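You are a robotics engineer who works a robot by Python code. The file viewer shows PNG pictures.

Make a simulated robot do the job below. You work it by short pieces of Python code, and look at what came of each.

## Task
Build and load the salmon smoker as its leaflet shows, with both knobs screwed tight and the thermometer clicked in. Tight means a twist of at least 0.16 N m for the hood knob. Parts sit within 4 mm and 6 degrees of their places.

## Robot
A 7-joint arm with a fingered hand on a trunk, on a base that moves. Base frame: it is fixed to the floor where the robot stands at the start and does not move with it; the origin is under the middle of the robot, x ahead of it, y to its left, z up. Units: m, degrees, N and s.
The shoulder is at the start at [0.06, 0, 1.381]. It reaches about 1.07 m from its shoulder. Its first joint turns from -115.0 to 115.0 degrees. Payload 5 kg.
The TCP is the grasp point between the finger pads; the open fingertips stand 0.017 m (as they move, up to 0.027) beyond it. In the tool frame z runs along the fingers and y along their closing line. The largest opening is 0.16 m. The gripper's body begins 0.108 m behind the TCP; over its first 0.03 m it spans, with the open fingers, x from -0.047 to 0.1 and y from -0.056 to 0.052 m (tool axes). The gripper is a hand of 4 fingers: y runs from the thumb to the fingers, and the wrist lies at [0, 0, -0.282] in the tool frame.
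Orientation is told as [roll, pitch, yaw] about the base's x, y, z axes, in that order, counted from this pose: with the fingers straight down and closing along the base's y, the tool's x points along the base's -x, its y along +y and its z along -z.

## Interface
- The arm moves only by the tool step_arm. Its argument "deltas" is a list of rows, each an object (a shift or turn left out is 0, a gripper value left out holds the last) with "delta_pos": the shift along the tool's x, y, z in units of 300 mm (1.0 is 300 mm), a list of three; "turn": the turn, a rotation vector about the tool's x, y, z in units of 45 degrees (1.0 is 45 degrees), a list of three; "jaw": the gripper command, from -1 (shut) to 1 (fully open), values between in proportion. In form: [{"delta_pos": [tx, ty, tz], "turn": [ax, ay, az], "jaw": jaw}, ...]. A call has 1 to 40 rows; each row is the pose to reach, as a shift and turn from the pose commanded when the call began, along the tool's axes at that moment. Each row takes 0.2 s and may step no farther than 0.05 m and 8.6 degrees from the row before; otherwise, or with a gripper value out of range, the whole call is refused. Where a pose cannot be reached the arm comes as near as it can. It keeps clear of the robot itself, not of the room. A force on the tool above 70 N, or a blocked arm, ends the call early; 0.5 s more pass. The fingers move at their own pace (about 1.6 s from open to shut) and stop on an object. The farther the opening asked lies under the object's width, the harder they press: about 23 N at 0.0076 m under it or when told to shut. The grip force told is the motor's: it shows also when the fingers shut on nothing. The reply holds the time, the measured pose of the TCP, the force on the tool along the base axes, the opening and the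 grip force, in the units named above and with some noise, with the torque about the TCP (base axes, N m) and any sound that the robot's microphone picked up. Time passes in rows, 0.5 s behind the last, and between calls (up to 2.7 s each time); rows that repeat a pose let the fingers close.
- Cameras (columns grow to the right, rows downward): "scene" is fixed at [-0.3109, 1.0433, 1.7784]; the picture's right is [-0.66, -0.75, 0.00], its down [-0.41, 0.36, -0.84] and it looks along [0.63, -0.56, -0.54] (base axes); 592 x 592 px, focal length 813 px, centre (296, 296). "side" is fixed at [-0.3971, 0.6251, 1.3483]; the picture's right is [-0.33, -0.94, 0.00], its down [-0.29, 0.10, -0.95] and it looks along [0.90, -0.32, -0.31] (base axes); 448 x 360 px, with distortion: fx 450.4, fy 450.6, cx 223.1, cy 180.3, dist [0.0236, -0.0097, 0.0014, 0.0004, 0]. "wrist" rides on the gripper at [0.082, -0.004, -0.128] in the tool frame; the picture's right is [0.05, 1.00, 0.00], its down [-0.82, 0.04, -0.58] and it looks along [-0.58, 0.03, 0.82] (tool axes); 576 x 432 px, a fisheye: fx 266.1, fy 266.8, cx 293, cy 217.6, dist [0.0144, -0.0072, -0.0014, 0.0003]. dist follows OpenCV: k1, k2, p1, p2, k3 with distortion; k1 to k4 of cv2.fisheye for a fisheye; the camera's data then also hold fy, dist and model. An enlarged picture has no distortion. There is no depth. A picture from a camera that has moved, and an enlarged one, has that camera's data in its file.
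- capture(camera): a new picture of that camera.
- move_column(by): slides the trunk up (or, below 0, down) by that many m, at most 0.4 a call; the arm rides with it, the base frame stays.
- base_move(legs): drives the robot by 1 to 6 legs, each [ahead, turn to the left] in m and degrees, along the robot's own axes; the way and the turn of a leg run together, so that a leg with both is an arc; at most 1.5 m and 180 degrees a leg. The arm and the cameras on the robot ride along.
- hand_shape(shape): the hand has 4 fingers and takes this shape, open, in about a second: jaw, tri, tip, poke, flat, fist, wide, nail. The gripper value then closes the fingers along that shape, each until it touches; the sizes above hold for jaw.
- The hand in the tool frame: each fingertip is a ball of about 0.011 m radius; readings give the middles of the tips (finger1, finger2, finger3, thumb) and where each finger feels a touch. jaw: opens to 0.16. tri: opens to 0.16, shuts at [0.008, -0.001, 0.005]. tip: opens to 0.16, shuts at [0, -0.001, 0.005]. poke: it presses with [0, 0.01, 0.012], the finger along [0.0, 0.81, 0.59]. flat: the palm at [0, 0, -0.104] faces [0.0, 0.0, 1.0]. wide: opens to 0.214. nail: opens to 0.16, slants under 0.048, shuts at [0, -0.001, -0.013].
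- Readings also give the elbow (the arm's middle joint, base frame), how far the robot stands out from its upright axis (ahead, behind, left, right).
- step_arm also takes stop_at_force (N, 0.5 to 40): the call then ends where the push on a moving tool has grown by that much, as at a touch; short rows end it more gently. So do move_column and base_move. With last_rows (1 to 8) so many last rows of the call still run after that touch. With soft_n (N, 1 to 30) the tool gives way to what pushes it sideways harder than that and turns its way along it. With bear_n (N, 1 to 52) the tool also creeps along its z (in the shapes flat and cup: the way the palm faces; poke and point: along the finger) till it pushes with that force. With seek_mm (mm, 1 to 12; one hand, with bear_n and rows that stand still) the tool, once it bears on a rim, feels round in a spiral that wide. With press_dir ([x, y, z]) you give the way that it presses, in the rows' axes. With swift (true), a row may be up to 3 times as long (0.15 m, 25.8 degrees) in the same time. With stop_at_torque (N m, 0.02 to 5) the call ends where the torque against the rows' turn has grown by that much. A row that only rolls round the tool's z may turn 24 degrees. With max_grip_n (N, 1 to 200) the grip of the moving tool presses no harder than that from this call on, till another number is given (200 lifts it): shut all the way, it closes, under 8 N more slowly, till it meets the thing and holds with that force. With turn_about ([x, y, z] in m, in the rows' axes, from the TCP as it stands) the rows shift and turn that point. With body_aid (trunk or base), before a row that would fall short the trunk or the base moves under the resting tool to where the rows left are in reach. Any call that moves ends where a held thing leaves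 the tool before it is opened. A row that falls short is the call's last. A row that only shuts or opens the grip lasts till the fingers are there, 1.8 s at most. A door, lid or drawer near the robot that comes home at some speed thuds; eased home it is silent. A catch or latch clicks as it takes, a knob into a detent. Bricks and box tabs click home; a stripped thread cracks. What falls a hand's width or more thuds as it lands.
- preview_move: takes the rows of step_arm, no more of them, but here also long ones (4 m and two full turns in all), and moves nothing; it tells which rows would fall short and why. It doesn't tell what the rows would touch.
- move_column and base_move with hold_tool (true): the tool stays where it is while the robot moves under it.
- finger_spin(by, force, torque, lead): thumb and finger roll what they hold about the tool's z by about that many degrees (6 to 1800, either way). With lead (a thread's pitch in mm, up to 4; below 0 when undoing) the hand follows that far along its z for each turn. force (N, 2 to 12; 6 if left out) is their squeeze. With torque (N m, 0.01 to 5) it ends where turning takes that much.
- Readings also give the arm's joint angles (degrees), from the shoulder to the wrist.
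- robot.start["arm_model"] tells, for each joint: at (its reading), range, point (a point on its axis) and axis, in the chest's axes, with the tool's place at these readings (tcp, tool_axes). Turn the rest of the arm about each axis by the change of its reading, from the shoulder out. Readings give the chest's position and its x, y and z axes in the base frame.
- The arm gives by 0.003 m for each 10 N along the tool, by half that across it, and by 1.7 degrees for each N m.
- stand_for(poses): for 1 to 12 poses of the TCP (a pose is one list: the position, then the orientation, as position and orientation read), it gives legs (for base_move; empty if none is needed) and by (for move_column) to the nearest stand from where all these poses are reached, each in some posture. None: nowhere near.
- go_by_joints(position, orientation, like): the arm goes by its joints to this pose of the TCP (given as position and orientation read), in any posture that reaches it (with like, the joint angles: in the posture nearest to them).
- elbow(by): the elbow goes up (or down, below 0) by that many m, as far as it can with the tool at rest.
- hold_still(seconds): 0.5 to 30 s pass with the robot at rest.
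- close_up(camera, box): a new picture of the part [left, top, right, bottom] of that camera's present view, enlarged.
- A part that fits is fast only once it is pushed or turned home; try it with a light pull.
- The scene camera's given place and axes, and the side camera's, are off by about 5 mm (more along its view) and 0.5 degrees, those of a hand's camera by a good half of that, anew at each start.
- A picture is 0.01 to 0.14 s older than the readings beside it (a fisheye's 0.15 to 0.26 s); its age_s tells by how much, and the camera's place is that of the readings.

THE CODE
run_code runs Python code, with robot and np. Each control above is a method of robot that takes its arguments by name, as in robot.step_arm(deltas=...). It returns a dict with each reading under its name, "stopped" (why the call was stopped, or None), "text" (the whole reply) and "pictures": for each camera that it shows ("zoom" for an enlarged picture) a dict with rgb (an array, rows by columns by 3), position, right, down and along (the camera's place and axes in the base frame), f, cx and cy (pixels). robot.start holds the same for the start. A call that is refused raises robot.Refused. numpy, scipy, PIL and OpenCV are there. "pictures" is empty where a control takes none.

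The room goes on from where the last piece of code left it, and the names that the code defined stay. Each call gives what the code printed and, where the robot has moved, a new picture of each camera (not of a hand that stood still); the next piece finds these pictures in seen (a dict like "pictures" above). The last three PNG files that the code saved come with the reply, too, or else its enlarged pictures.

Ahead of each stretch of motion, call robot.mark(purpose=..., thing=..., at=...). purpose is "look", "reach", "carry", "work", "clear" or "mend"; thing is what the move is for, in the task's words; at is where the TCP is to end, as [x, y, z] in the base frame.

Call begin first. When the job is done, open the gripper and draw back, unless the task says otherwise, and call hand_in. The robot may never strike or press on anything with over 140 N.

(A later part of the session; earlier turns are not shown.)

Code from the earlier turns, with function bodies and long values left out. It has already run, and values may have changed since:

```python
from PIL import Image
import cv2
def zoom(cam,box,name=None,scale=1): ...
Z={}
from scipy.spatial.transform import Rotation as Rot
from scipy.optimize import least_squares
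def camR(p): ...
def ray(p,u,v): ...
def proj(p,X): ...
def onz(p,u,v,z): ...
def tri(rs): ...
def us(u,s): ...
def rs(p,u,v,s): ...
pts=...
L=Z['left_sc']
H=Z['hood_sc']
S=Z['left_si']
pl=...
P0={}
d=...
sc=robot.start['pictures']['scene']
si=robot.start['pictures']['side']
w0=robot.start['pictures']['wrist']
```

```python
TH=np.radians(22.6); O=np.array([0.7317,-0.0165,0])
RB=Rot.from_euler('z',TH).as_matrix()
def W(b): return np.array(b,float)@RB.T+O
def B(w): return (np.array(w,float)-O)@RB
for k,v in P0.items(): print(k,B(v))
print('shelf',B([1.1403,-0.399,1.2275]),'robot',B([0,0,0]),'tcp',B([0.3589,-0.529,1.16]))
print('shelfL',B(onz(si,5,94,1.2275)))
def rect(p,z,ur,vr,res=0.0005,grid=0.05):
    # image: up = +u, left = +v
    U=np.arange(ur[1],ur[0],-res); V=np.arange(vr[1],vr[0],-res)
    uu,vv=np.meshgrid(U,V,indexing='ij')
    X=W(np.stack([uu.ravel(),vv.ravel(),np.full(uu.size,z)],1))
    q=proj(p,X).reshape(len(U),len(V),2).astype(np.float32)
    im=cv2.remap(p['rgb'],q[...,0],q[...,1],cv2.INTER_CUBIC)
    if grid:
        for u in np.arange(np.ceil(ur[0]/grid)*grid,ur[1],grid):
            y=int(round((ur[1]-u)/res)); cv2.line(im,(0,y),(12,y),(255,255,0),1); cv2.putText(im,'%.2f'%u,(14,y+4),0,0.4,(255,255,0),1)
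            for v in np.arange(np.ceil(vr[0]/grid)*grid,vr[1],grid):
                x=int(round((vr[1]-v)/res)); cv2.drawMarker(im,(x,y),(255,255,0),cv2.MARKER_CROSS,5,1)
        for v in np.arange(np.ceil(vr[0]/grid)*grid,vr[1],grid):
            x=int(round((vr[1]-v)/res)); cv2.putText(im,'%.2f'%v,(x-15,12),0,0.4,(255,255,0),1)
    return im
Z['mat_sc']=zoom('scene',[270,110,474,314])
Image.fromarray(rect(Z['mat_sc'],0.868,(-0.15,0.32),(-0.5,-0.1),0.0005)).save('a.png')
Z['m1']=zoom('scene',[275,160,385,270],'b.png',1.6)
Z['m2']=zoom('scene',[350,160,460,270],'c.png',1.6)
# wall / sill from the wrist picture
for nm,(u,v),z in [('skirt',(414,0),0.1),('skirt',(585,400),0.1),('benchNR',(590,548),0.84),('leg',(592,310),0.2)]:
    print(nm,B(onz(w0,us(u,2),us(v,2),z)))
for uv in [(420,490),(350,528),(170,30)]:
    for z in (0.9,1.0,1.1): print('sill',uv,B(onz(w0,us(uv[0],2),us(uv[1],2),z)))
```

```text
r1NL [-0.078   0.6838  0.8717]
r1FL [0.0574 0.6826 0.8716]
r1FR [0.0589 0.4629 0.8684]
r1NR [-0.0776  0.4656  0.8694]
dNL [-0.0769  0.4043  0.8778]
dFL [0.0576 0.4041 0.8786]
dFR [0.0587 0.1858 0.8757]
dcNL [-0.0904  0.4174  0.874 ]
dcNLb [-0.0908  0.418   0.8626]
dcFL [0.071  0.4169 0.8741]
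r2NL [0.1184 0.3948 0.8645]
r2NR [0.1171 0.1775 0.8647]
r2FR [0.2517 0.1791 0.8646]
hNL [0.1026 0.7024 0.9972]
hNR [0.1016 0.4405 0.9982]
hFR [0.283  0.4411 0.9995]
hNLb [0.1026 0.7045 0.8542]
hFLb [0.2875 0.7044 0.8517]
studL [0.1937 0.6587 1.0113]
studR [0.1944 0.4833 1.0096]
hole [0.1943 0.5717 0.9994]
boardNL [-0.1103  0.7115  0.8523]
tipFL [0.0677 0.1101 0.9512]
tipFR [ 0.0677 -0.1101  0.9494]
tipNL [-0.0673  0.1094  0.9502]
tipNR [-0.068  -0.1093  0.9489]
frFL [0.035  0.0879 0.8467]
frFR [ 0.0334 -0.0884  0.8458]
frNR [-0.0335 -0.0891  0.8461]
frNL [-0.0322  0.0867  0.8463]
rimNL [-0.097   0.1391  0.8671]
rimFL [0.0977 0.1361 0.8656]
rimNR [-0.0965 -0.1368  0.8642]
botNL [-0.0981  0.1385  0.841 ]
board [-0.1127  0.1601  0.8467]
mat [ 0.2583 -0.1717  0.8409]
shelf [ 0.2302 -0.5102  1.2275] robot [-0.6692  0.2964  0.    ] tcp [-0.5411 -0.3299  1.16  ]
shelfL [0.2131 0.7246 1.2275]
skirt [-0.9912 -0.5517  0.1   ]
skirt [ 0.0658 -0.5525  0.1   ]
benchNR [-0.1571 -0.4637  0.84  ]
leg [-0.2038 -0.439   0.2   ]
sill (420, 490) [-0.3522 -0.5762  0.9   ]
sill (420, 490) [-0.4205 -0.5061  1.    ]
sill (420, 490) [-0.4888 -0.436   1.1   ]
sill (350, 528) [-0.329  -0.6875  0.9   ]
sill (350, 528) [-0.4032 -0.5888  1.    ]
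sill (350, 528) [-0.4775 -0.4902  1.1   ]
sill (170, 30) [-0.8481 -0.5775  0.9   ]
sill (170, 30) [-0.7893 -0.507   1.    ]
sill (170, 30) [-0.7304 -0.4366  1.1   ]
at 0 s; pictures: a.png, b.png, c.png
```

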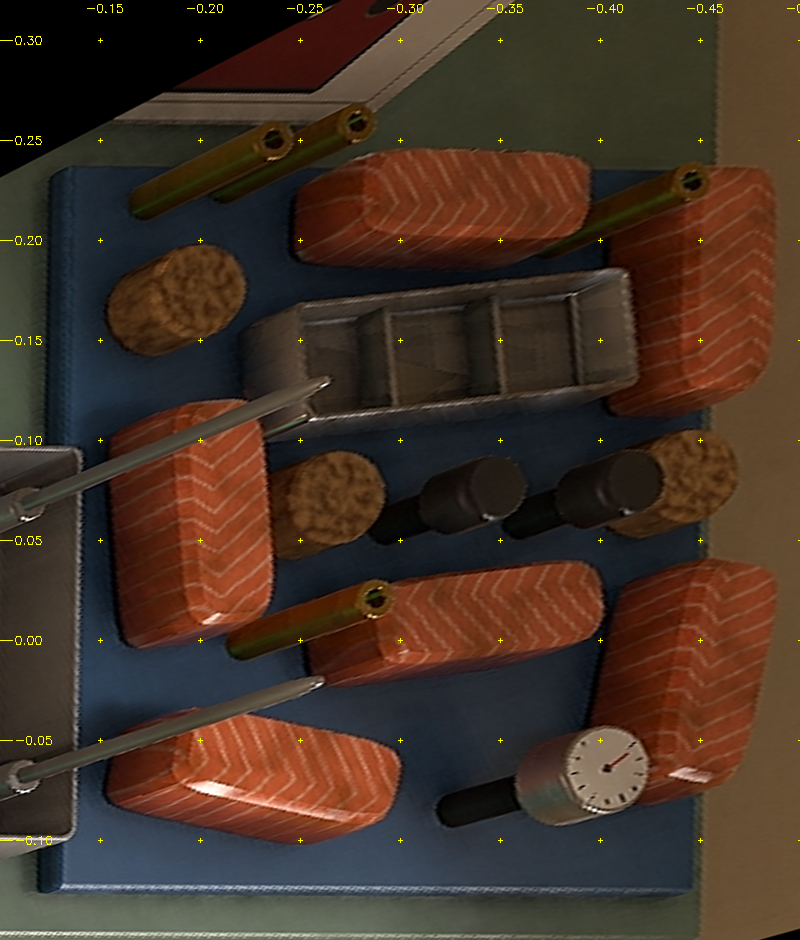

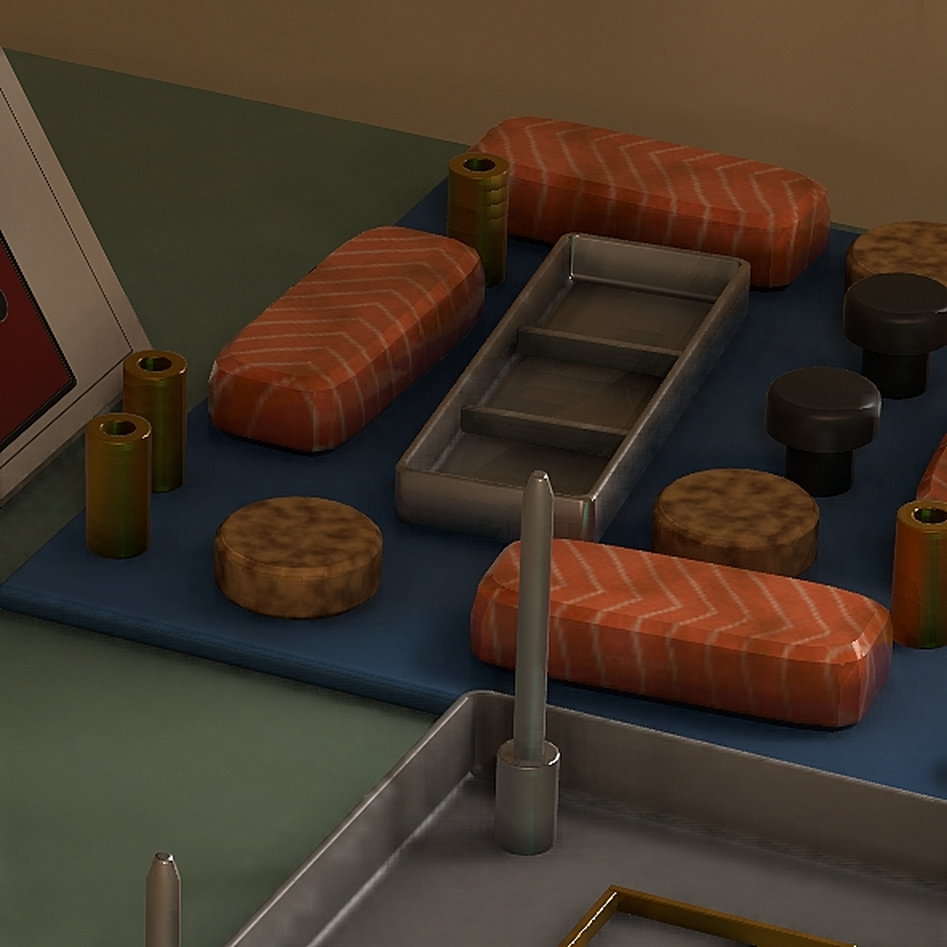

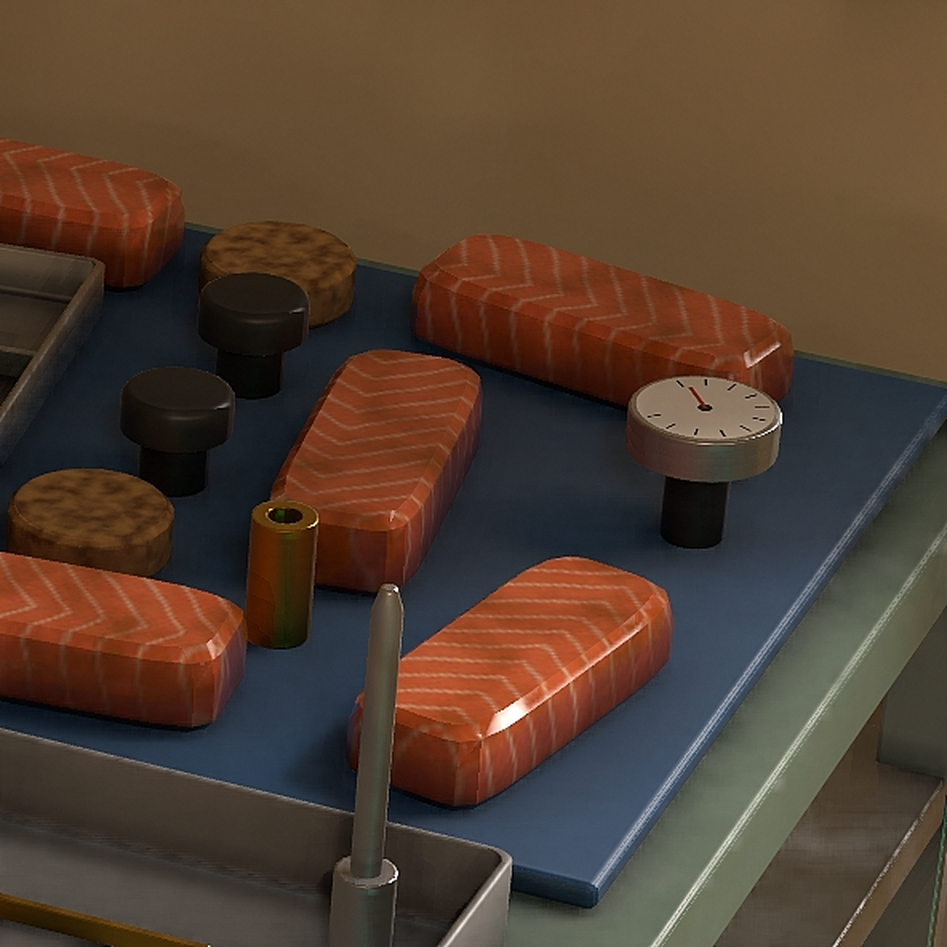

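```python
Z['s1']=zoom('side',[276,145,351,205],'a.png',2.2)
Z['s2']=zoom('side',[335,148,410,208],'b.png',2.2)
Z['s3']=zoom('side',[240,25,350,113],'c.png',2.2)
for i in range(3):
    r=robot.capture(camera='wrist'); p=r['pictures']['wrist']; print(p['position'],p['along'],p['right'],[k for k in r.keys()])
```

```text
[ 0.277  -0.5338  1.29  ] [ 0.5772  0.0289 -0.8161] [-0.0505  0.9987 -0.0003] ['stopped', 'text', 'taken', 'pictures']
[ 0.277  -0.5338  1.29  ] [ 0.5772  0.0289 -0.8161] [-0.0505  0.9987 -0.0003] ['stopped', 'text', 'taken', 'pictures']
[ 0.277  -0.5338  1.29  ] [ 0.5772  0.0289 -0.8161] [-0.0505  0.9987 -0.0003] ['stopped', 'text', 'taken', 'pictures']
at 0 s; pictures: a.png, b.png, c.png
```

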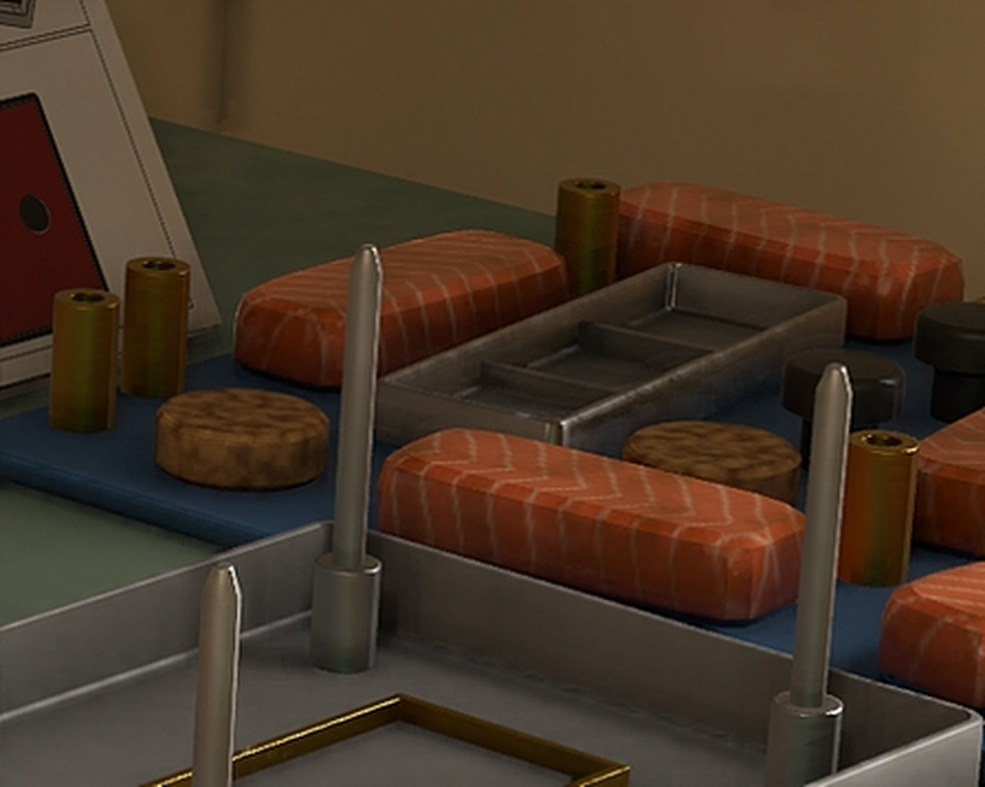

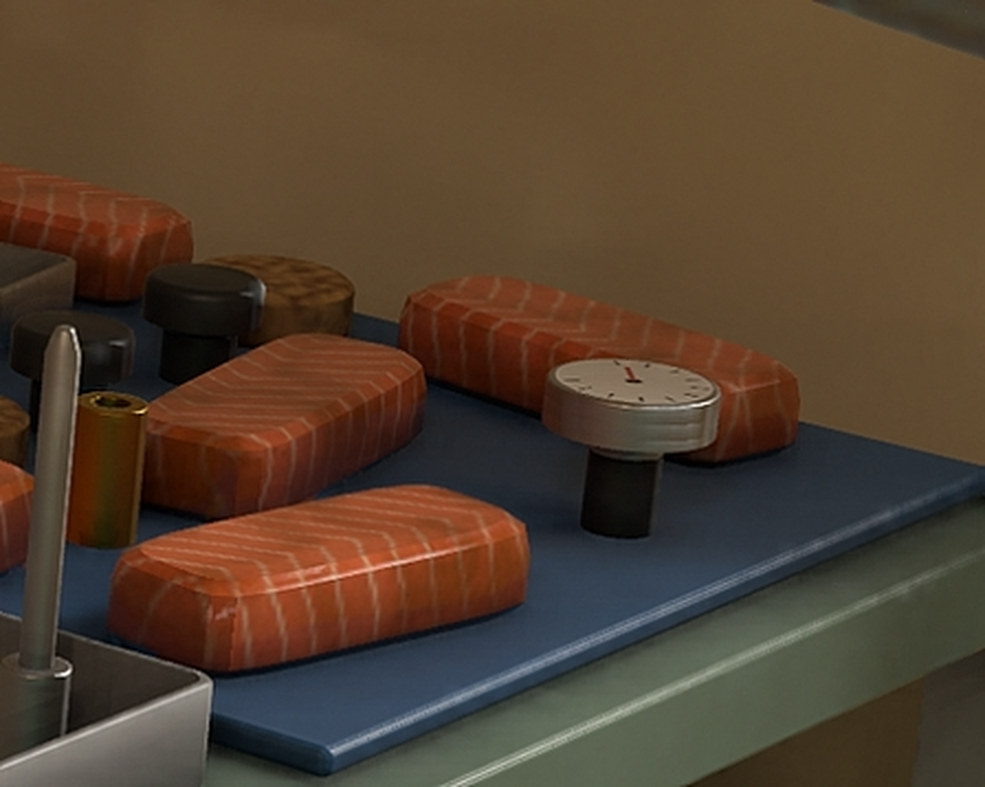

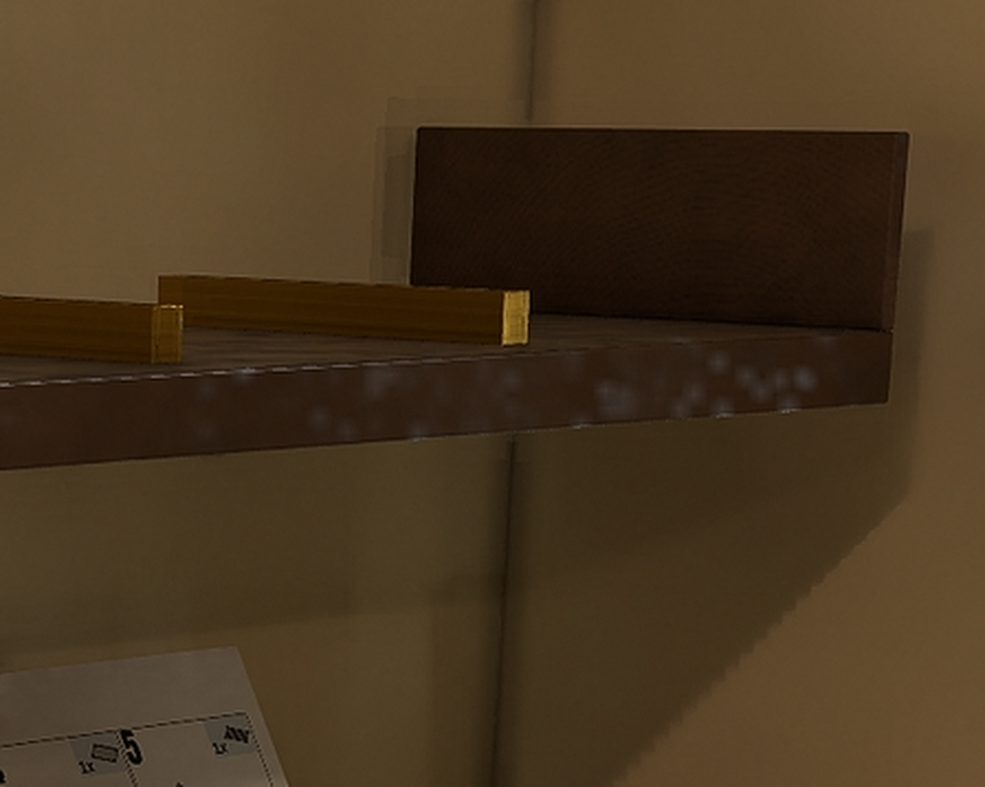

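```python
OBS=[]  # (pic, kind, name, u, v, sigma_px)
def ob(p,kind,name,uv,s=1.0,sig=1.0): OBS.append((p,kind,name,us(uv[0],s),us(uv[1],s),sig))
for k,(a,b) in pts.items():
    if k in('mat','board'): continue
    ob(Z['base_sc'],'scene',k,a,1.6); ob(Z['base_si'],'side',k,b,2.2)
for k,(p,a,b) in pl.items():
    ob(p,'scene',k,a,1.6); ob(S,'side',k,b,2.2)
for k,ps,a,pi,b in [('sp1','m1',(118,427),'s1',(86,297)),('sp2','m1',(154,363),'s1',(157,264)),('sp3','m1',(478,164),'s1',(589,185)),('sp4','m2',(285,515),'s1',(884,440)),
   ('pk1','m1',(299,537),'s1',(243,411)),('pk2','m1',(736,507),'s1',(712,446)),('pk3','m2',(278,255),'s2',(272,275)),('kn1','m2',(178,394),'s2',(73,327)),('kn2','m2',(254,298),'s2',(205,280)),('th','m2',(705,407),'s2',(633,380)),
   ('ctFR','m1',(569,235),'s1',(673,264)),('ctNR','m1',(750,261),'s1',(845,295)),('ctNL','m1',(592,498),'s1',(558,423)),('ctFL','m1',(397,468),'s1',(378,383)),('matNL','m2',(596,889),'s2',(329,752)),
   ('tipFR','m1',(541,473),'s1',(367,246)),('tipNR','m2',(389,587),'s2',(64,326))]:
    ob(Z[ps],'scene',k,a,1.6); ob(Z[pi],'side',k,b,2.2)
ob(Z['sh_sc'],'scene','shB',(816,90),1.6); ob(Z['s3'],'side','shB',(887,401),2.2)
ob(Z['sh_sc'],'scene','shT',(816,63),1.6); ob(Z['s3'],'side','shT',(891,331),2.2)
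ob(Z['sh_sc'],'scene','bar4',(697,87),1.6); ob(Z['s3'],'side','bar4',(529,291),2.2)
ob(Z['sh_sc'],'scene','bar3',(597,143),1.6); ob(Z['s3'],'side','bar3',(183,305),2.2)
ob(Z['sh_sc'],'scene','bar1',(235,342),1.6); ob(Z['sh_si'],'side','bar1',(272,142),2.2)
LEVEL=[['tipFL','tipFR','tipNL','tipNR'],['frFL','frFR','frNL','frNR'],['rimNL','rimFL','rimNR'],['r1NL','r1FL','r1FR','r1NR','r2NL','r2NR','r2FR'],['dNL','dFL','dFR'],['hNL','hNR','hFR','hole'],['studL','studR'],['sp1','sp2','sp3','sp4'],['pk1','pk2','pk3'],['kn1','kn2'],['ctFR','ctNR','ctNL','ctFL'],['bar1','bar3','bar4']]
CAL={'scene':np.zeros(6),'side':np.zeros(6),'wrist':np.zeros(6)}
def fix(p,kind,c=None):
    c=CAL[kind] if c is None else c
    q=dict(p); R=camR(p); R2=R@Rot.from_rotvec(c[3:]).as_matrix()
    q['position']=np.array(p['position'])+R@c[:3]; q['right'],q['down'],q['along']=R2.T
    return q
PT={}; KNOWN={}
def ba(verbose=True):
    names=sorted({o[2] for o in OBS if o[2] not in KNOWN})
    names=[n for n in names if sum(o[2]==n for o in OBS)>1]
    for n in names:
        if n not in PT: PT[n]=tri([ray(fix(o[0],o[1]),o[3],o[4]) for o in OBS if o[2]==n])[0]
    idx={n:i for i,n in enumerate(names)}
    groups={}
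    for o in OBS:
        if o[2] in idx or o[2] in KNOWN: groups.setdefault(id(o[0]),[]).append(o)
    kinds=['scene','side','wrist']
    def res(x,det=False):
        X=x[18:].reshape(-1,3); out=[]; D=[]
        for g in groups.values():
            k=kinds.index(g[0][1]); q=fix(g[0][0],g[0][1],x[6*k:6*k+6])
            e=proj(q,[X[idx[o[2]]] if o[2] in idx else KNOWN[o[2]] for o in g])-np.array([[o[3],o[4]] for o in g])
            out.append((e/np.array([[o[5]] for o in g])).ravel()); D+=[(o[1],o[2],ee) for o,ee in zip(g,e)]
        for k in range(3):
            s=np.array([.005,.005,.008,.009,.009,.009])*(0.55 if k==2 else 1); out.append(x[6*k:6*k+6]/s)
        for g in LEVEL:
            z=np.array([X[idx[n],2] for n in g if n in idx])
            if len(z)>1: out.append((z-z.mean())/0.0003)
        return D if det else np.concatenate(out)
    x0=np.concatenate([CAL[k] for k in kinds]+[PT[n] for n in names])
    r=least_squares(res,x0,loss='soft_l1',f_scale=2.0,x_scale=0.001)
    for i,k in enumerate(kinds): CAL[k]=r.x[6*i:6*i+6]
    for n in names: PT[n]=r.x[18:].reshape(-1,3)[idx[n]]
    D=res(r.x,True)
    if verbose:
        print({k:(np.round(v[:3]*1000,1),np.round(np.degrees(v[3:]),2)) for k,v in CAL.items()})
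        print('rms',np.sqrt(np.mean([e@e for _,_,e in D])),[(a,b,np.round(e,1)) for a,b,e in D if np.linalg.norm(e)>2.5])
    return D
ba()
for n in PT: print(n,B(PT[n]))
```

```text
{'scene': (array([ 0.6, -1.2,  0.6]), array([-0.1 ,  0.09, -0.19])), 'side': (array([-0.9,  1. , -0.7]), array([ 0.32,  0.04, -0.16])), 'wrist': (array([ 0., -0., -0.]), array([ 0., -0.,  0.]))}
rms 0.6023242704809995 []
bar1 [0.2599 0.4168 1.2756]
bar3 [ 0.2566 -0.0896  1.2756]
bar4 [ 0.2562 -0.2886  1.2756]
boardNL [-0.1172  0.7147  0.8597]
botNL [-0.1078  0.1529  0.8539]
ctFL [ 0.1559 -0.2303  0.8765]
ctFR [ 0.1728 -0.3908  0.8766]
ctNL [ 0.0999 -0.2371  0.8766]
ctNR [ 0.1179 -0.398   0.8767]
dFL [0.0478 0.4119 0.8879]
dFR [0.0469 0.199  0.8879]
dNL [-0.0856  0.413   0.8879]
dcFL [0.0607 0.4253 0.8839]
dcNL [-0.0988  0.4254  0.8838]
dcNLb [-0.0992  0.4261  0.8725]
frFL [0.0228 0.1038 0.8603]
frFR [ 0.0206 -0.0686  0.8603]
frNL [-0.0437  0.1036  0.8603]
frNR [-0.045  -0.0699  0.8603]
hFLb [0.2759 0.7082 0.8599]
hFR [0.273  0.4464 1.0054]
hNL [0.092  0.7083 1.0053]
hNLb [0.0936 0.7084 0.8612]
hNR [0.092  0.4481 1.0054]
hole [0.1847 0.577  1.0054]
kn1 [ 0.0585 -0.3067  0.8872]
kn2 [ 0.0613 -0.3742  0.8872]
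matNL [-0.1231 -0.1442  0.8583]
pk1 [ 0.1646 -0.1837  0.875 ]
pk2 [ 0.063  -0.2537  0.875 ]
pk3 [ 0.0739 -0.4291  0.8749]
r1FL [0.0496 0.6857 0.878 ]
r1FR [0.049  0.4699 0.878 ]
r1NL [-0.0846  0.6867  0.878 ]
r1NR [-0.0853  0.4718  0.878 ]
r2FR [0.2358 0.1942 0.878 ]
r2NL [0.1043 0.4073 0.8779]
r2NR [0.1035 0.1924 0.878 ]
rimFL [0.0844 0.1515 0.8789]
rimNL [-0.1064  0.1528  0.8789]
rimNR [-0.1073 -0.1157  0.8789]
shB [ 0.2196 -0.4893  1.2263]
shT [ 0.2187 -0.4865  1.2551]
sp1 [ 0.2209 -0.1843  0.8955]
sp2 [ 0.2295 -0.2245  0.8955]
sp3 [ 0.2013 -0.3869  0.8954]
sp4 [-0.0003 -0.2356  0.8955]
studL [0.184  0.6632 1.0172]
studR [0.1831 0.4912 1.0172]
th [-0.084  -0.3426  0.8985]
tipFL [0.0559 0.1247 0.9623]
tipFR [ 0.0546 -0.0901  0.9624]
tipNL [-0.0777  0.1252  0.9623]
tipNR [-0.0789 -0.0888  0.9624]
at 0 s; pictures: none, as the robot has not moved
```

```python
AM=robot.start['arm_model']
q0=np.array(AM['at']); PP=np.array(AM['point']); AX=np.array(AM['axis']); AX/=np.linalg.norm(AX,axis=1)[:,None]; RNG=np.array(AM['range'])
R0=np.diag([-1.,1,-1])
def fk(q,chest=np.zeros(3),head=0):
    R=np.eye(3); t=np.zeros(3); pts=[]
    for i in range(7):
        pts.append(R@PP[i]+t)
        Ri=Rot.from_rotvec(AX[i]*np.radians(q[i]-q0[i])).as_matrix()
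        t=t+R@(PP[i]-Ri@PP[i]); R=R@Ri
    Rh=Rot.from_euler('z',head,degrees=True).as_matrix()
    return Rh@(R@np.array(AM['tcp'])+t)+chest, Rh@R@np.array(AM['tool_axes']).T, np.array(pts)@Rh.T+chest
def ori2R(o): return Rot.from_euler('xyz',o,degrees=True).as_matrix()@R0
def R2ori(R): return Rot.from_matrix(R@R0).as_euler('xyz',degrees=True)
def RT(yaw=0,tv=0,tu=0):
    # yaw in bench frame; tv: fingers lean toward +u (deg); tu: fingers lean toward +v
    return RB@Rot.from_euler('x',tu,degrees=True).as_matrix()@Rot.from_euler('y',-tv,degrees=True).as_matrix()@Rot.from_euler('z',yaw,degrees=True).as_matrix()@R0
def ik(p,R,qs,chest,head):
    def f(q):
        a,b,_=fk(q,chest,head)
        return np.concatenate([(a-p)*1000,Rot.from_matrix(b@R.T).as_rotvec()*300,(q-qs)*0.01])
    r=least_squares(f,np.clip(qs,RNG[:,0]+1,RNG[:,1]-1),bounds=(RNG[:,0],RNG[:,1]))
    return r.x,np.linalg.norm(r.fun[:6])
print(RT(0,20)[:,2]@RB, RT(0,0,20)[:,2]@RB)
for stand,head,cz in [((-0.50,0.02),-30,1.30),((-0.50,0.02),0,1.30)]:
    ch=W([*stand,cz]); print('stand',stand,head,ch)
    for nm,b,R in [('base0',(-0.01,0.02,0.88),RT(0)),('base-90',(-0.01,0.02,0.88),RT(-90)),('base+90',(-0.01,0.02,0.88),RT(90)),('chip',(0.137,-0.314,0.87),RT(-84)),('chip',(0.137,-0.314,0.87),RT(96)),('pk3',(0.074,-0.43,0.87),RT(0)),('salfar',(0.17,-0.43,0.87),RT(-90)),('sp2',(0.23,-0.225,0.88),RT(0,20)),('r1',(-0.018,0.58,0.88),RT(-90)),('r2',(0.17,0.3,0.88),RT(-90)),('hood',(0.184,0.577,0.97),RT(-90,0,35)),('hood',(0.184,0.577,0.97),RT(90,0,35))]:
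        q,e=ik(W(b),R,np.array([40,47,43,80,-30,70,-100.+(-R2ori(R)[2])*0]),ch,head+22.6)
        _,_,J=fk(q,ch,head+22.6)
        print(nm,np.round(q),round(e,1),'elbow',B(J[3]),'d',np.linalg.norm(J[5]-J[1]).round(3))
```

```text
[ 0.342  -0.     -0.9397] [ 0.      0.342  -0.9397]
stand (-0.5, 0.02) -30 [ 0.2624 -0.1902  1.3   ]
base0 [-21.  48.  14. 120. -45.  19. -56.] 0.0 elbow [-0.1365 -0.0509  1.5293] d 0.46
base-90 [-39.  47.  -5. 120.  12.  16. -15.] 0.0 elbow [-0.1406  0.0332  1.5345] d 0.46
base+90 [   2.   57.   40.  120.  -85.   39. -126.] 0.0 elbow [-0.1433 -0.1684  1.4825] d 0.46
chip [  6.  67.  14.  73. -33.  50. -35.] 0.0 elbow [-0.1426 -0.2214  1.4152] d 0.676
chip [  26.   72.   45.   88.  -90.   52. -172.] 59.7 elbow [-0.2133 -0.3065  1.3905] d 0.615
pk3 [  25.   72.   29.   69.  -53.   56. -123.] 0.0 elbow [-0.2176 -0.3101  1.3899] d 0.686
salfar [ 11.  83.  19.  39. -41.  71. -47.] 0.0 elbow [-0.1445 -0.2527  1.3125] d 0.762
sp2 [  8.  66.  26.  82. -49.  24. -88.] 0.0 elbow [-0.1465 -0.2224  1.4234] d 0.639
r1 [-76.  77.  18.  49. -39.  66.  45.] 0.0 elbow [-0.1909  0.2779  1.3489] d 0.743
r2 [-49.  70.  14.  64. -33.  56.  21.] 0.0 elbow [-0.0944  0.1216  1.395 ] d 0.705
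hood [-54.  83.  33.  35. -17.  56.  11.] 0.0 elbow [-0.1034  0.1698  1.316 ] d 0.768
hood [ -50.   87.   54.   35.  -43.   58. -162.] 0.0 elbow [-0.0939  0.1511  1.2961] d 0.768
stand (-0.5, 0.02) 0 [ 0.2624 -0.1902  1.3   ]
base0 [  8.  47.   9. 121. -33.  16. -68.] 0.0 elbow [-0.1328 -0.0184  1.5354] d 0.452
base-90 [ -6.  47.  -6. 121.  17.  15. -23.] 0.0 elbow [-0.1324  0.0472  1.5365] d 0.452
base+90 [  30.   54.   33.  121.  -78.   32. -130.] 0.0 elbow [-0.1431 -0.1273  1.5034] d 0.452
chip [ 36.  67.   9.  70. -26.  50. -42.] 0.0 elbow [-0.1338 -0.1917  1.4122] d 0.683
chip [  57.   72.   43.   89.  -90.   50. -172.] 67.7 elbow [-0.2145 -0.2822  1.3946] d 0.613
pk3 [  55.   72.   25.   65.  -47.   57. -129.] 0.0 elbow [-0.208  -0.2802  1.3846] d 0.699
salfar [ 41.  86.  16.  31. -39.  76. -53.] 0.0 elbow [-0.1391 -0.2259  1.2895] d 0.772
sp2 [ 40.  66.  25.  81. -42.  24. -96.] 0.0 elbow [-0.1458 -0.2023  1.4233] d 0.643
r1 [-49.  71.   8.  60. -26.  58.  43.] 0.0 elbow [-0.1941  0.3083  1.3883] d 0.714
r2 [-21.  67.   6.  70. -21.  51.  16.] 0.0 elbow [-0.0956  0.1577  1.4174] d 0.685
hood [-22.  76.  27.  48.  -5.  49.   7.] 0.0 elbow [-0.0894  0.1779  1.3589] d 0.745
hood [ -13.   84.   55.   48.  -44.   52. -158.] 0.0 elbow [-0.0696  0.1369  1.3204] d 0.745
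at 0 s; pictures: none, as the robot has not moved
```

```python
ps=[list(W(b))+list(R2ori(R)) for b,R in [((-0.01,0.02,0.88),RT(-90)),((0.17,-0.43,0.87),RT(-90)),((0.23,-0.225,0.88),RT(0,20)),((-0.018,0.58,0.88),RT(-90)),((0.17,0.3,0.88),RT(-90)),((0.184,0.577,0.97),RT(-90,0,35))]]
r=robot.stand_for(poses=[[float(x) for x in p] for p in ps]); print(r['text'])
Z['rb']=zoom('scene',[400,400,592,592],'a.png')
Z['rb2']=zoom('wrist',[300,0,576,207],'b.png',1.5)
```

```text
legs: [[0.0, -36.9], [0.375, 0.0], [0.0, 66.9]]
by: -0.2
at 0 s; pictures: scene, wrist, side, a.png, b.png
```

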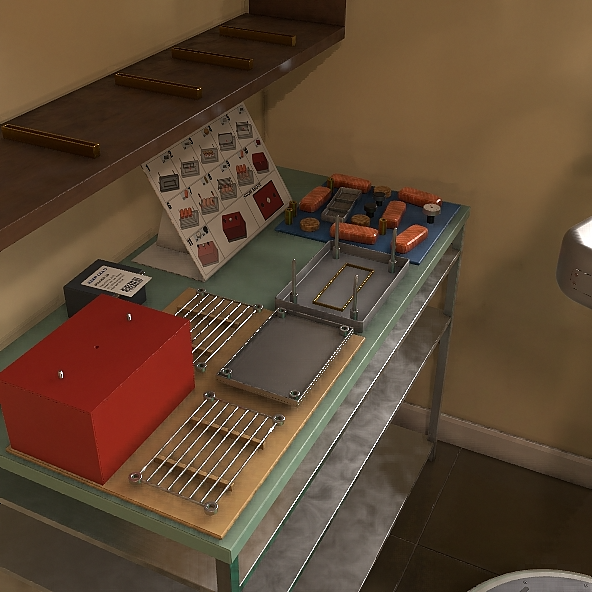

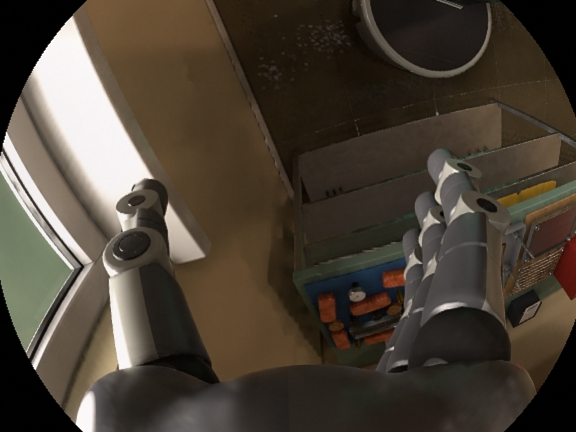

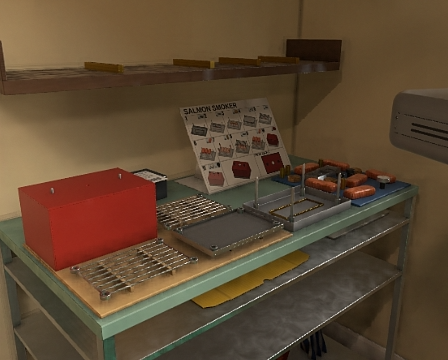

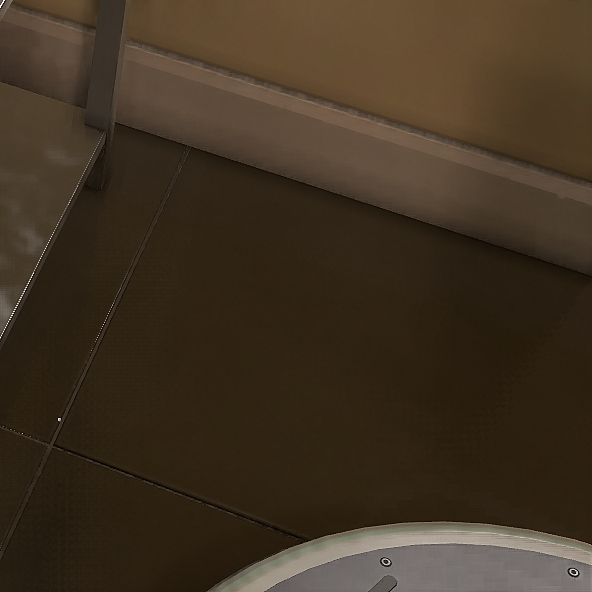

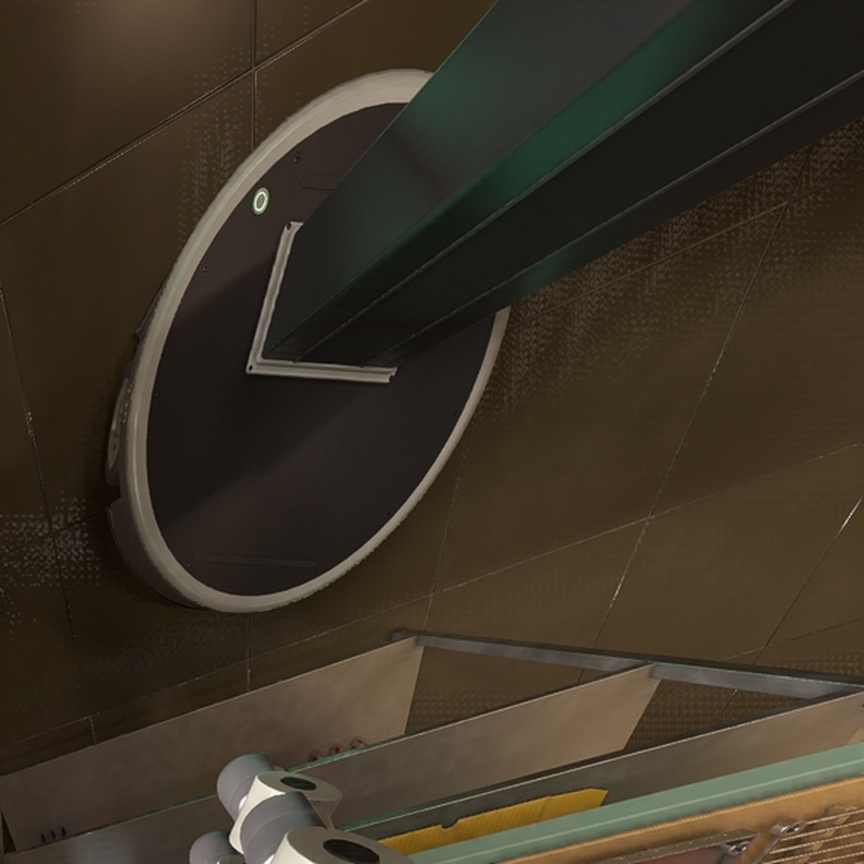

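```python
from scipy.spatial.transform import Slerp
ST={'r':robot.start}; LOG=[]
def sync(r):
    ST['p']=np.array(r['position'],float); ST['R']=ori2R(r['orientation'])
sync(robot.start); ST['R']=np.array(AM['tool_axes']).T; ST['R']=Rot.from_matrix(ST['R']).as_matrix(); ST['jaw']=1.0
def J(w): return float(np.clip(w/0.08-1,-1,1))
def path(way,acc=0.022,blend=0.05):
    # way: list of dict(p,R,jaw,v,b); returns sampled poses
    ps=[ST['p']]; Rs=[ST['R']]; js=[ST['jaw']]; vs=[]; bs=[0]
    for w in way:
        ps.append(np.array(w.get('p',ps[-1]),float)); Rs.append(w.get('R',Rs[-1])); js.append(w.get('jaw',js[-1])); vs.append(w.get('v',0.046)); bs.append(w.get('b',blend))
    n=len(way); ps=np.array(ps); sl=Slerp(np.arange(n+1),Rot.from_matrix(np.array(Rs)))
    t=np.linspace(0,n,n*400+1); P=np.stack([np.interp(t,np.arange(n+1),ps[:,k]) for k in range(3)],1)
    Ls=np.linalg.norm(np.diff(ps,axis=0),axis=1)
    for i in range(1,n):
        b=min(bs[i],Ls[i-1]*(0.95 if i==1 else 0.5),Ls[i]*(0.95 if i==n-1 else 0.5))
        if n==2: b=min(bs[i],Ls[0]*.95,Ls[1]*.95)
        if b<1e-4: continue
        t0=i-b/Ls[i-1]; t1=i+b/Ls[i]; A=ps[i]+(ps[i-1]-ps[i])*b/Ls[i-1]; C=ps[i]+(ps[i+1]-ps[i])*b/Ls[i]
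        m=(t>=t0)&(t<=t1); s=np.where(t[m]<i,0.5*(t[m]-t0)/(i-t0),0.5+0.5*(t[m]-i)/(t1-i))[:,None]
        P[m]=(1-s)**2*A+2*s*(1-s)*ps[i]+s*s*C
    Q=sl(t); da=np.degrees((Q[1:]*Q[:-1].inv()).magnitude()); dp=np.linalg.norm(np.diff(P,axis=0),axis=1)
    ds=np.maximum(np.maximum(dp,da*0.046/8.0),1e-7); V=np.array(vs)[np.minimum(t[:-1].astype(int),n-1)]
    V=np.append(V,0.004); V[0]=min(V[0],0.012)
    for i in range(1,len(V)): V[i]=min(V[i],np.sqrt(V[i-1]**2+2*acc*ds[i-1]))
    for i in range(len(V)-2,-1,-1): V[i]=min(V[i],np.sqrt(V[i+1]**2+2*acc*0.6*ds[i]))
    T=np.concatenate([[0],np.cumsum(ds/(0.5*(V[1:]+V[:-1])))]); N=max(1,int(np.ceil(T[-1])))
    tt=np.interp(np.arange(1,N+1)*T[-1]/N,T,t); tt[-1]=n
    return [(np.array([np.interp(x,t,P[:,k]) for k in range(3)]),sl(min(x,n)).as_matrix(),float(np.interp(x,np.arange(n+1),js))) for x in tt]
def torows(poses):
    p0,Rr=ST['p'],ST['R']
    return [{'delta_pos':[float(x) for x in Rr.T@(p-p0)/0.3],'turn':[float(x) for x in np.degrees(Rot.from_matrix(Rr.T@R).as_rotvec())/45],'jaw':float(np.clip(j,-1,1))} for p,R,j in poses]
def yawB(R): 
    y=RB.T@R[:,1]; return np.degrees(np.arctan2(-y[0],y[1]))
def show(r):
    R=ori2R(r['orientation'])
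    print('t',r['clock'],'B',B(r['position']),'yaw %.1f'%yawB(R),'z',(RB.T@R[:,2]).round(3),'F',r['contact_force'],'T',r['ft_torque'],'w',r['grip_width'],'gf',r['gripper_force'],'stop',r['stopped'])
    print('   q',r['joint angles'],'elb',B(r['elbow']).round(2),'chestz',r['chest position'][2],[l for l in r['text'].split('\n') if not any(l.startswith(k) for k in ['clock','position','orientation','contact_force','ft_torque','grip','shape','fingertips','joint angles','elbow','trunk travel','robot x','stands out','chest'])])
def run(poses,quiet=False,**kw):
    while poses:
        part,poses=poses[:40],poses[40:]
        r=robot.step_arm(deltas=torows(part),**kw); ST['r']=r; LOG.append(r)
        ST['jaw']=part[-1][2]
        if r['stopped'] or any(k in kw for k in('soft_n','bear_n')):
            sync(r); break
        ST['p'],ST['R']=part[-1][0],part[-1][1]
    if not quiet: show(r)
    return r
def go(way,**kw): return run(path(way),**kw)
def prev(way):
    ps=path(way); print(len(ps),'rows'); 
    if len(ps)>40: ps=[ps[i] for i in np.linspace(0,len(ps)-1,40).round().astype(int)]
    print(robot.preview_move(deltas=torows(ps))['text'])
def mark(purpose,thing,at): robot.mark(purpose=purpose,thing=thing,at=[float(round(x,4)) for x in at])
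print('bench edge',[B(onz(fix(sc,'scene'),u,v,0.852)) for u,v in [(232,547),(469,206)]])
print('wall',[B(onz(fix(Z['rb'],'scene'),u,v,0.0)) for u,v in [(120,125),(590,275)]])
print('leg',B(onz(fix(Z['rb'],'scene'),100,188,0.0)))
way=[dict(p=[0.44,0.02,1.22],R=ori2R([0,0,-70]))]
prev(way)
```

```text
bench edge [array([-0.1373,  0.7188,  0.852 ]), array([-0.1414, -0.4821,  0.852 ])]
wall [array([-0.1319, -0.5394, -0.    ]), array([-0.599 , -0.5382,  0.    ])]
leg [-0.1417 -0.4434  0.    ]
15 rows
every row is in reach
fingertips at the last pose, as now bent (base frame): [[0.514, 0.078, 1.214], [0.524, 0.05, 1.214], [0.535, 0.022, 1.214], [0.353, -0.012, 1.217]]
at 0 s; pictures: scene, wrist, side
```

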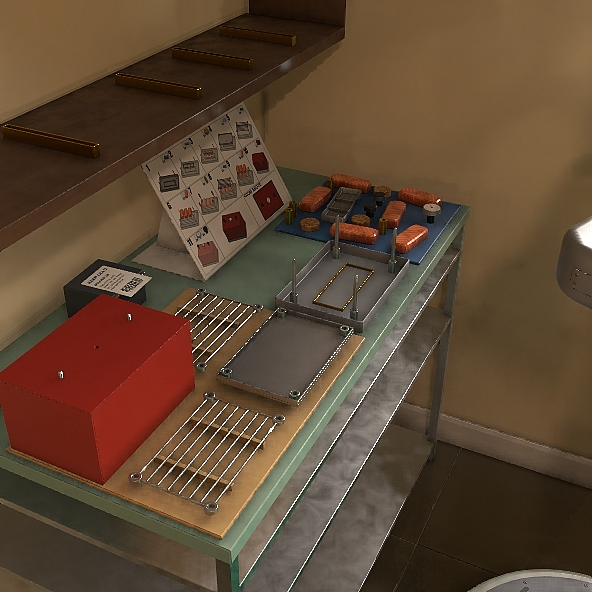

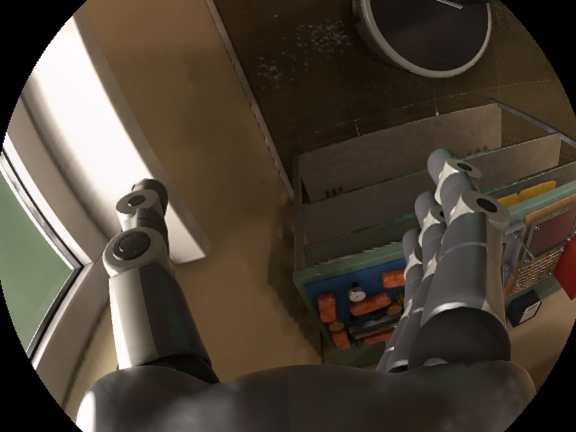

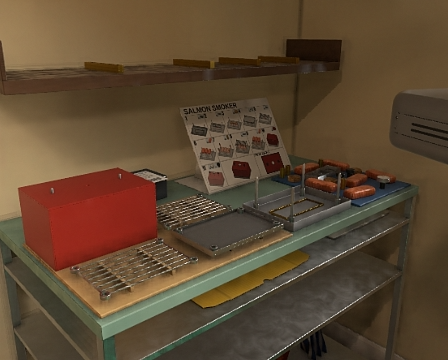

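```python
Z['lf']=zoom('scene',[130,95,310,285])
Z['lf_si']=zoom('side',[172,90,302,200])
LF=[zoom('scene',b) for b in [[140,140,238,238],[190,100,288,198],[170,185,268,283],[200,150,298,248],[165,130,263,228]]]
Z['b1']=zoom('scene',[270,238,368,336]); Z['b2']=zoom('scene',[320,212,418,310])
# sheet frame corners in the 'lf' zoom
c_sc={'TL':(63,220),'TR':(366,31),'BL':(251,564),'BR':(515,329)}
c_si={'TL':(51,85),'TR':(322,50),'BL':(137,328),'BR':(394,261)}
C={k:tri([ray(fix(Z['lf'],'scene'),*c_sc[k]),ray(fix(Z['lf_si'],'side'),*c_si[k])]) for k in c_sc}
for k in C: print(k,B(C[k][0]),C[k][1])
wd=np.linalg.norm(C['TL'][0]-C['TR'][0]); ht=np.linalg.norm(C['TL'][0]-C['BL'][0]); print(wd,ht)
Wp=2400; Hp=int(Wp*ht/wd)
def z2full(p,uv,ref): return (np.array(uv)-[p['cx'],p['cy']])/p['f']*ref['f']+[ref['cx'],ref['cy']]
acc=np.zeros((Hp,Wp,3)); cnt=np.zeros((Hp,Wp,1))
for p in LF:
    src=np.float32([z2full(Z['lf'],c_sc[k],p) for k in ['TL','TR','BR','BL']]); M=cv2.getPerspectiveTransform(src,np.float32([[0,0],[Wp,0],[Wp,Hp],[0,Hp]]))
    acc+=cv2.warpPerspective(p['rgb'].astype(np.float32),M,(Wp,Hp),flags=cv2.INTER_CUBIC)*(m:=(cv2.warpPerspective(np.pad(np.ones((580,580),np.float32),6),M,(Wp,Hp))>0.99)[...,None]); cnt+=m
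SH=np.clip(acc/np.maximum(cnt,1)*1.9,0,255).astype(np.uint8)
Image.fromarray(SH).resize((1400,int(1400*Hp/Wp)),Image.LANCZOS).save('a.png')
Image.fromarray(SH[int(Hp/3):int(2*Hp/3),0:960]).resize((1536,int(Hp/3*1.6)),Image.LANCZOS).save('b.png')
Image.fromarray(SH[int(Hp/3):int(2*Hp/3),960:1920]).resize((1536,int(Hp/3*1.6)),Image.LANCZOS).save('c.png')
```

```text
TL [0.3988 0.1204 1.094 ] [0.0006538587897185304, 0.0006538587897183122]
TR [ 0.3992 -0.2889  1.091 ] [0.001540287892675915, 0.0015402878926760245]
BL [0.2702 0.1181 0.863 ] [0.0007810263707347618, 0.0007810263707350533]
BR [ 0.2725 -0.2914  0.8567] [0.004637789201015607, 0.004637789201015959]
0.4092439754268045 0.2644158962021753
at 0 s; pictures: a.png, b.png, c.png
```

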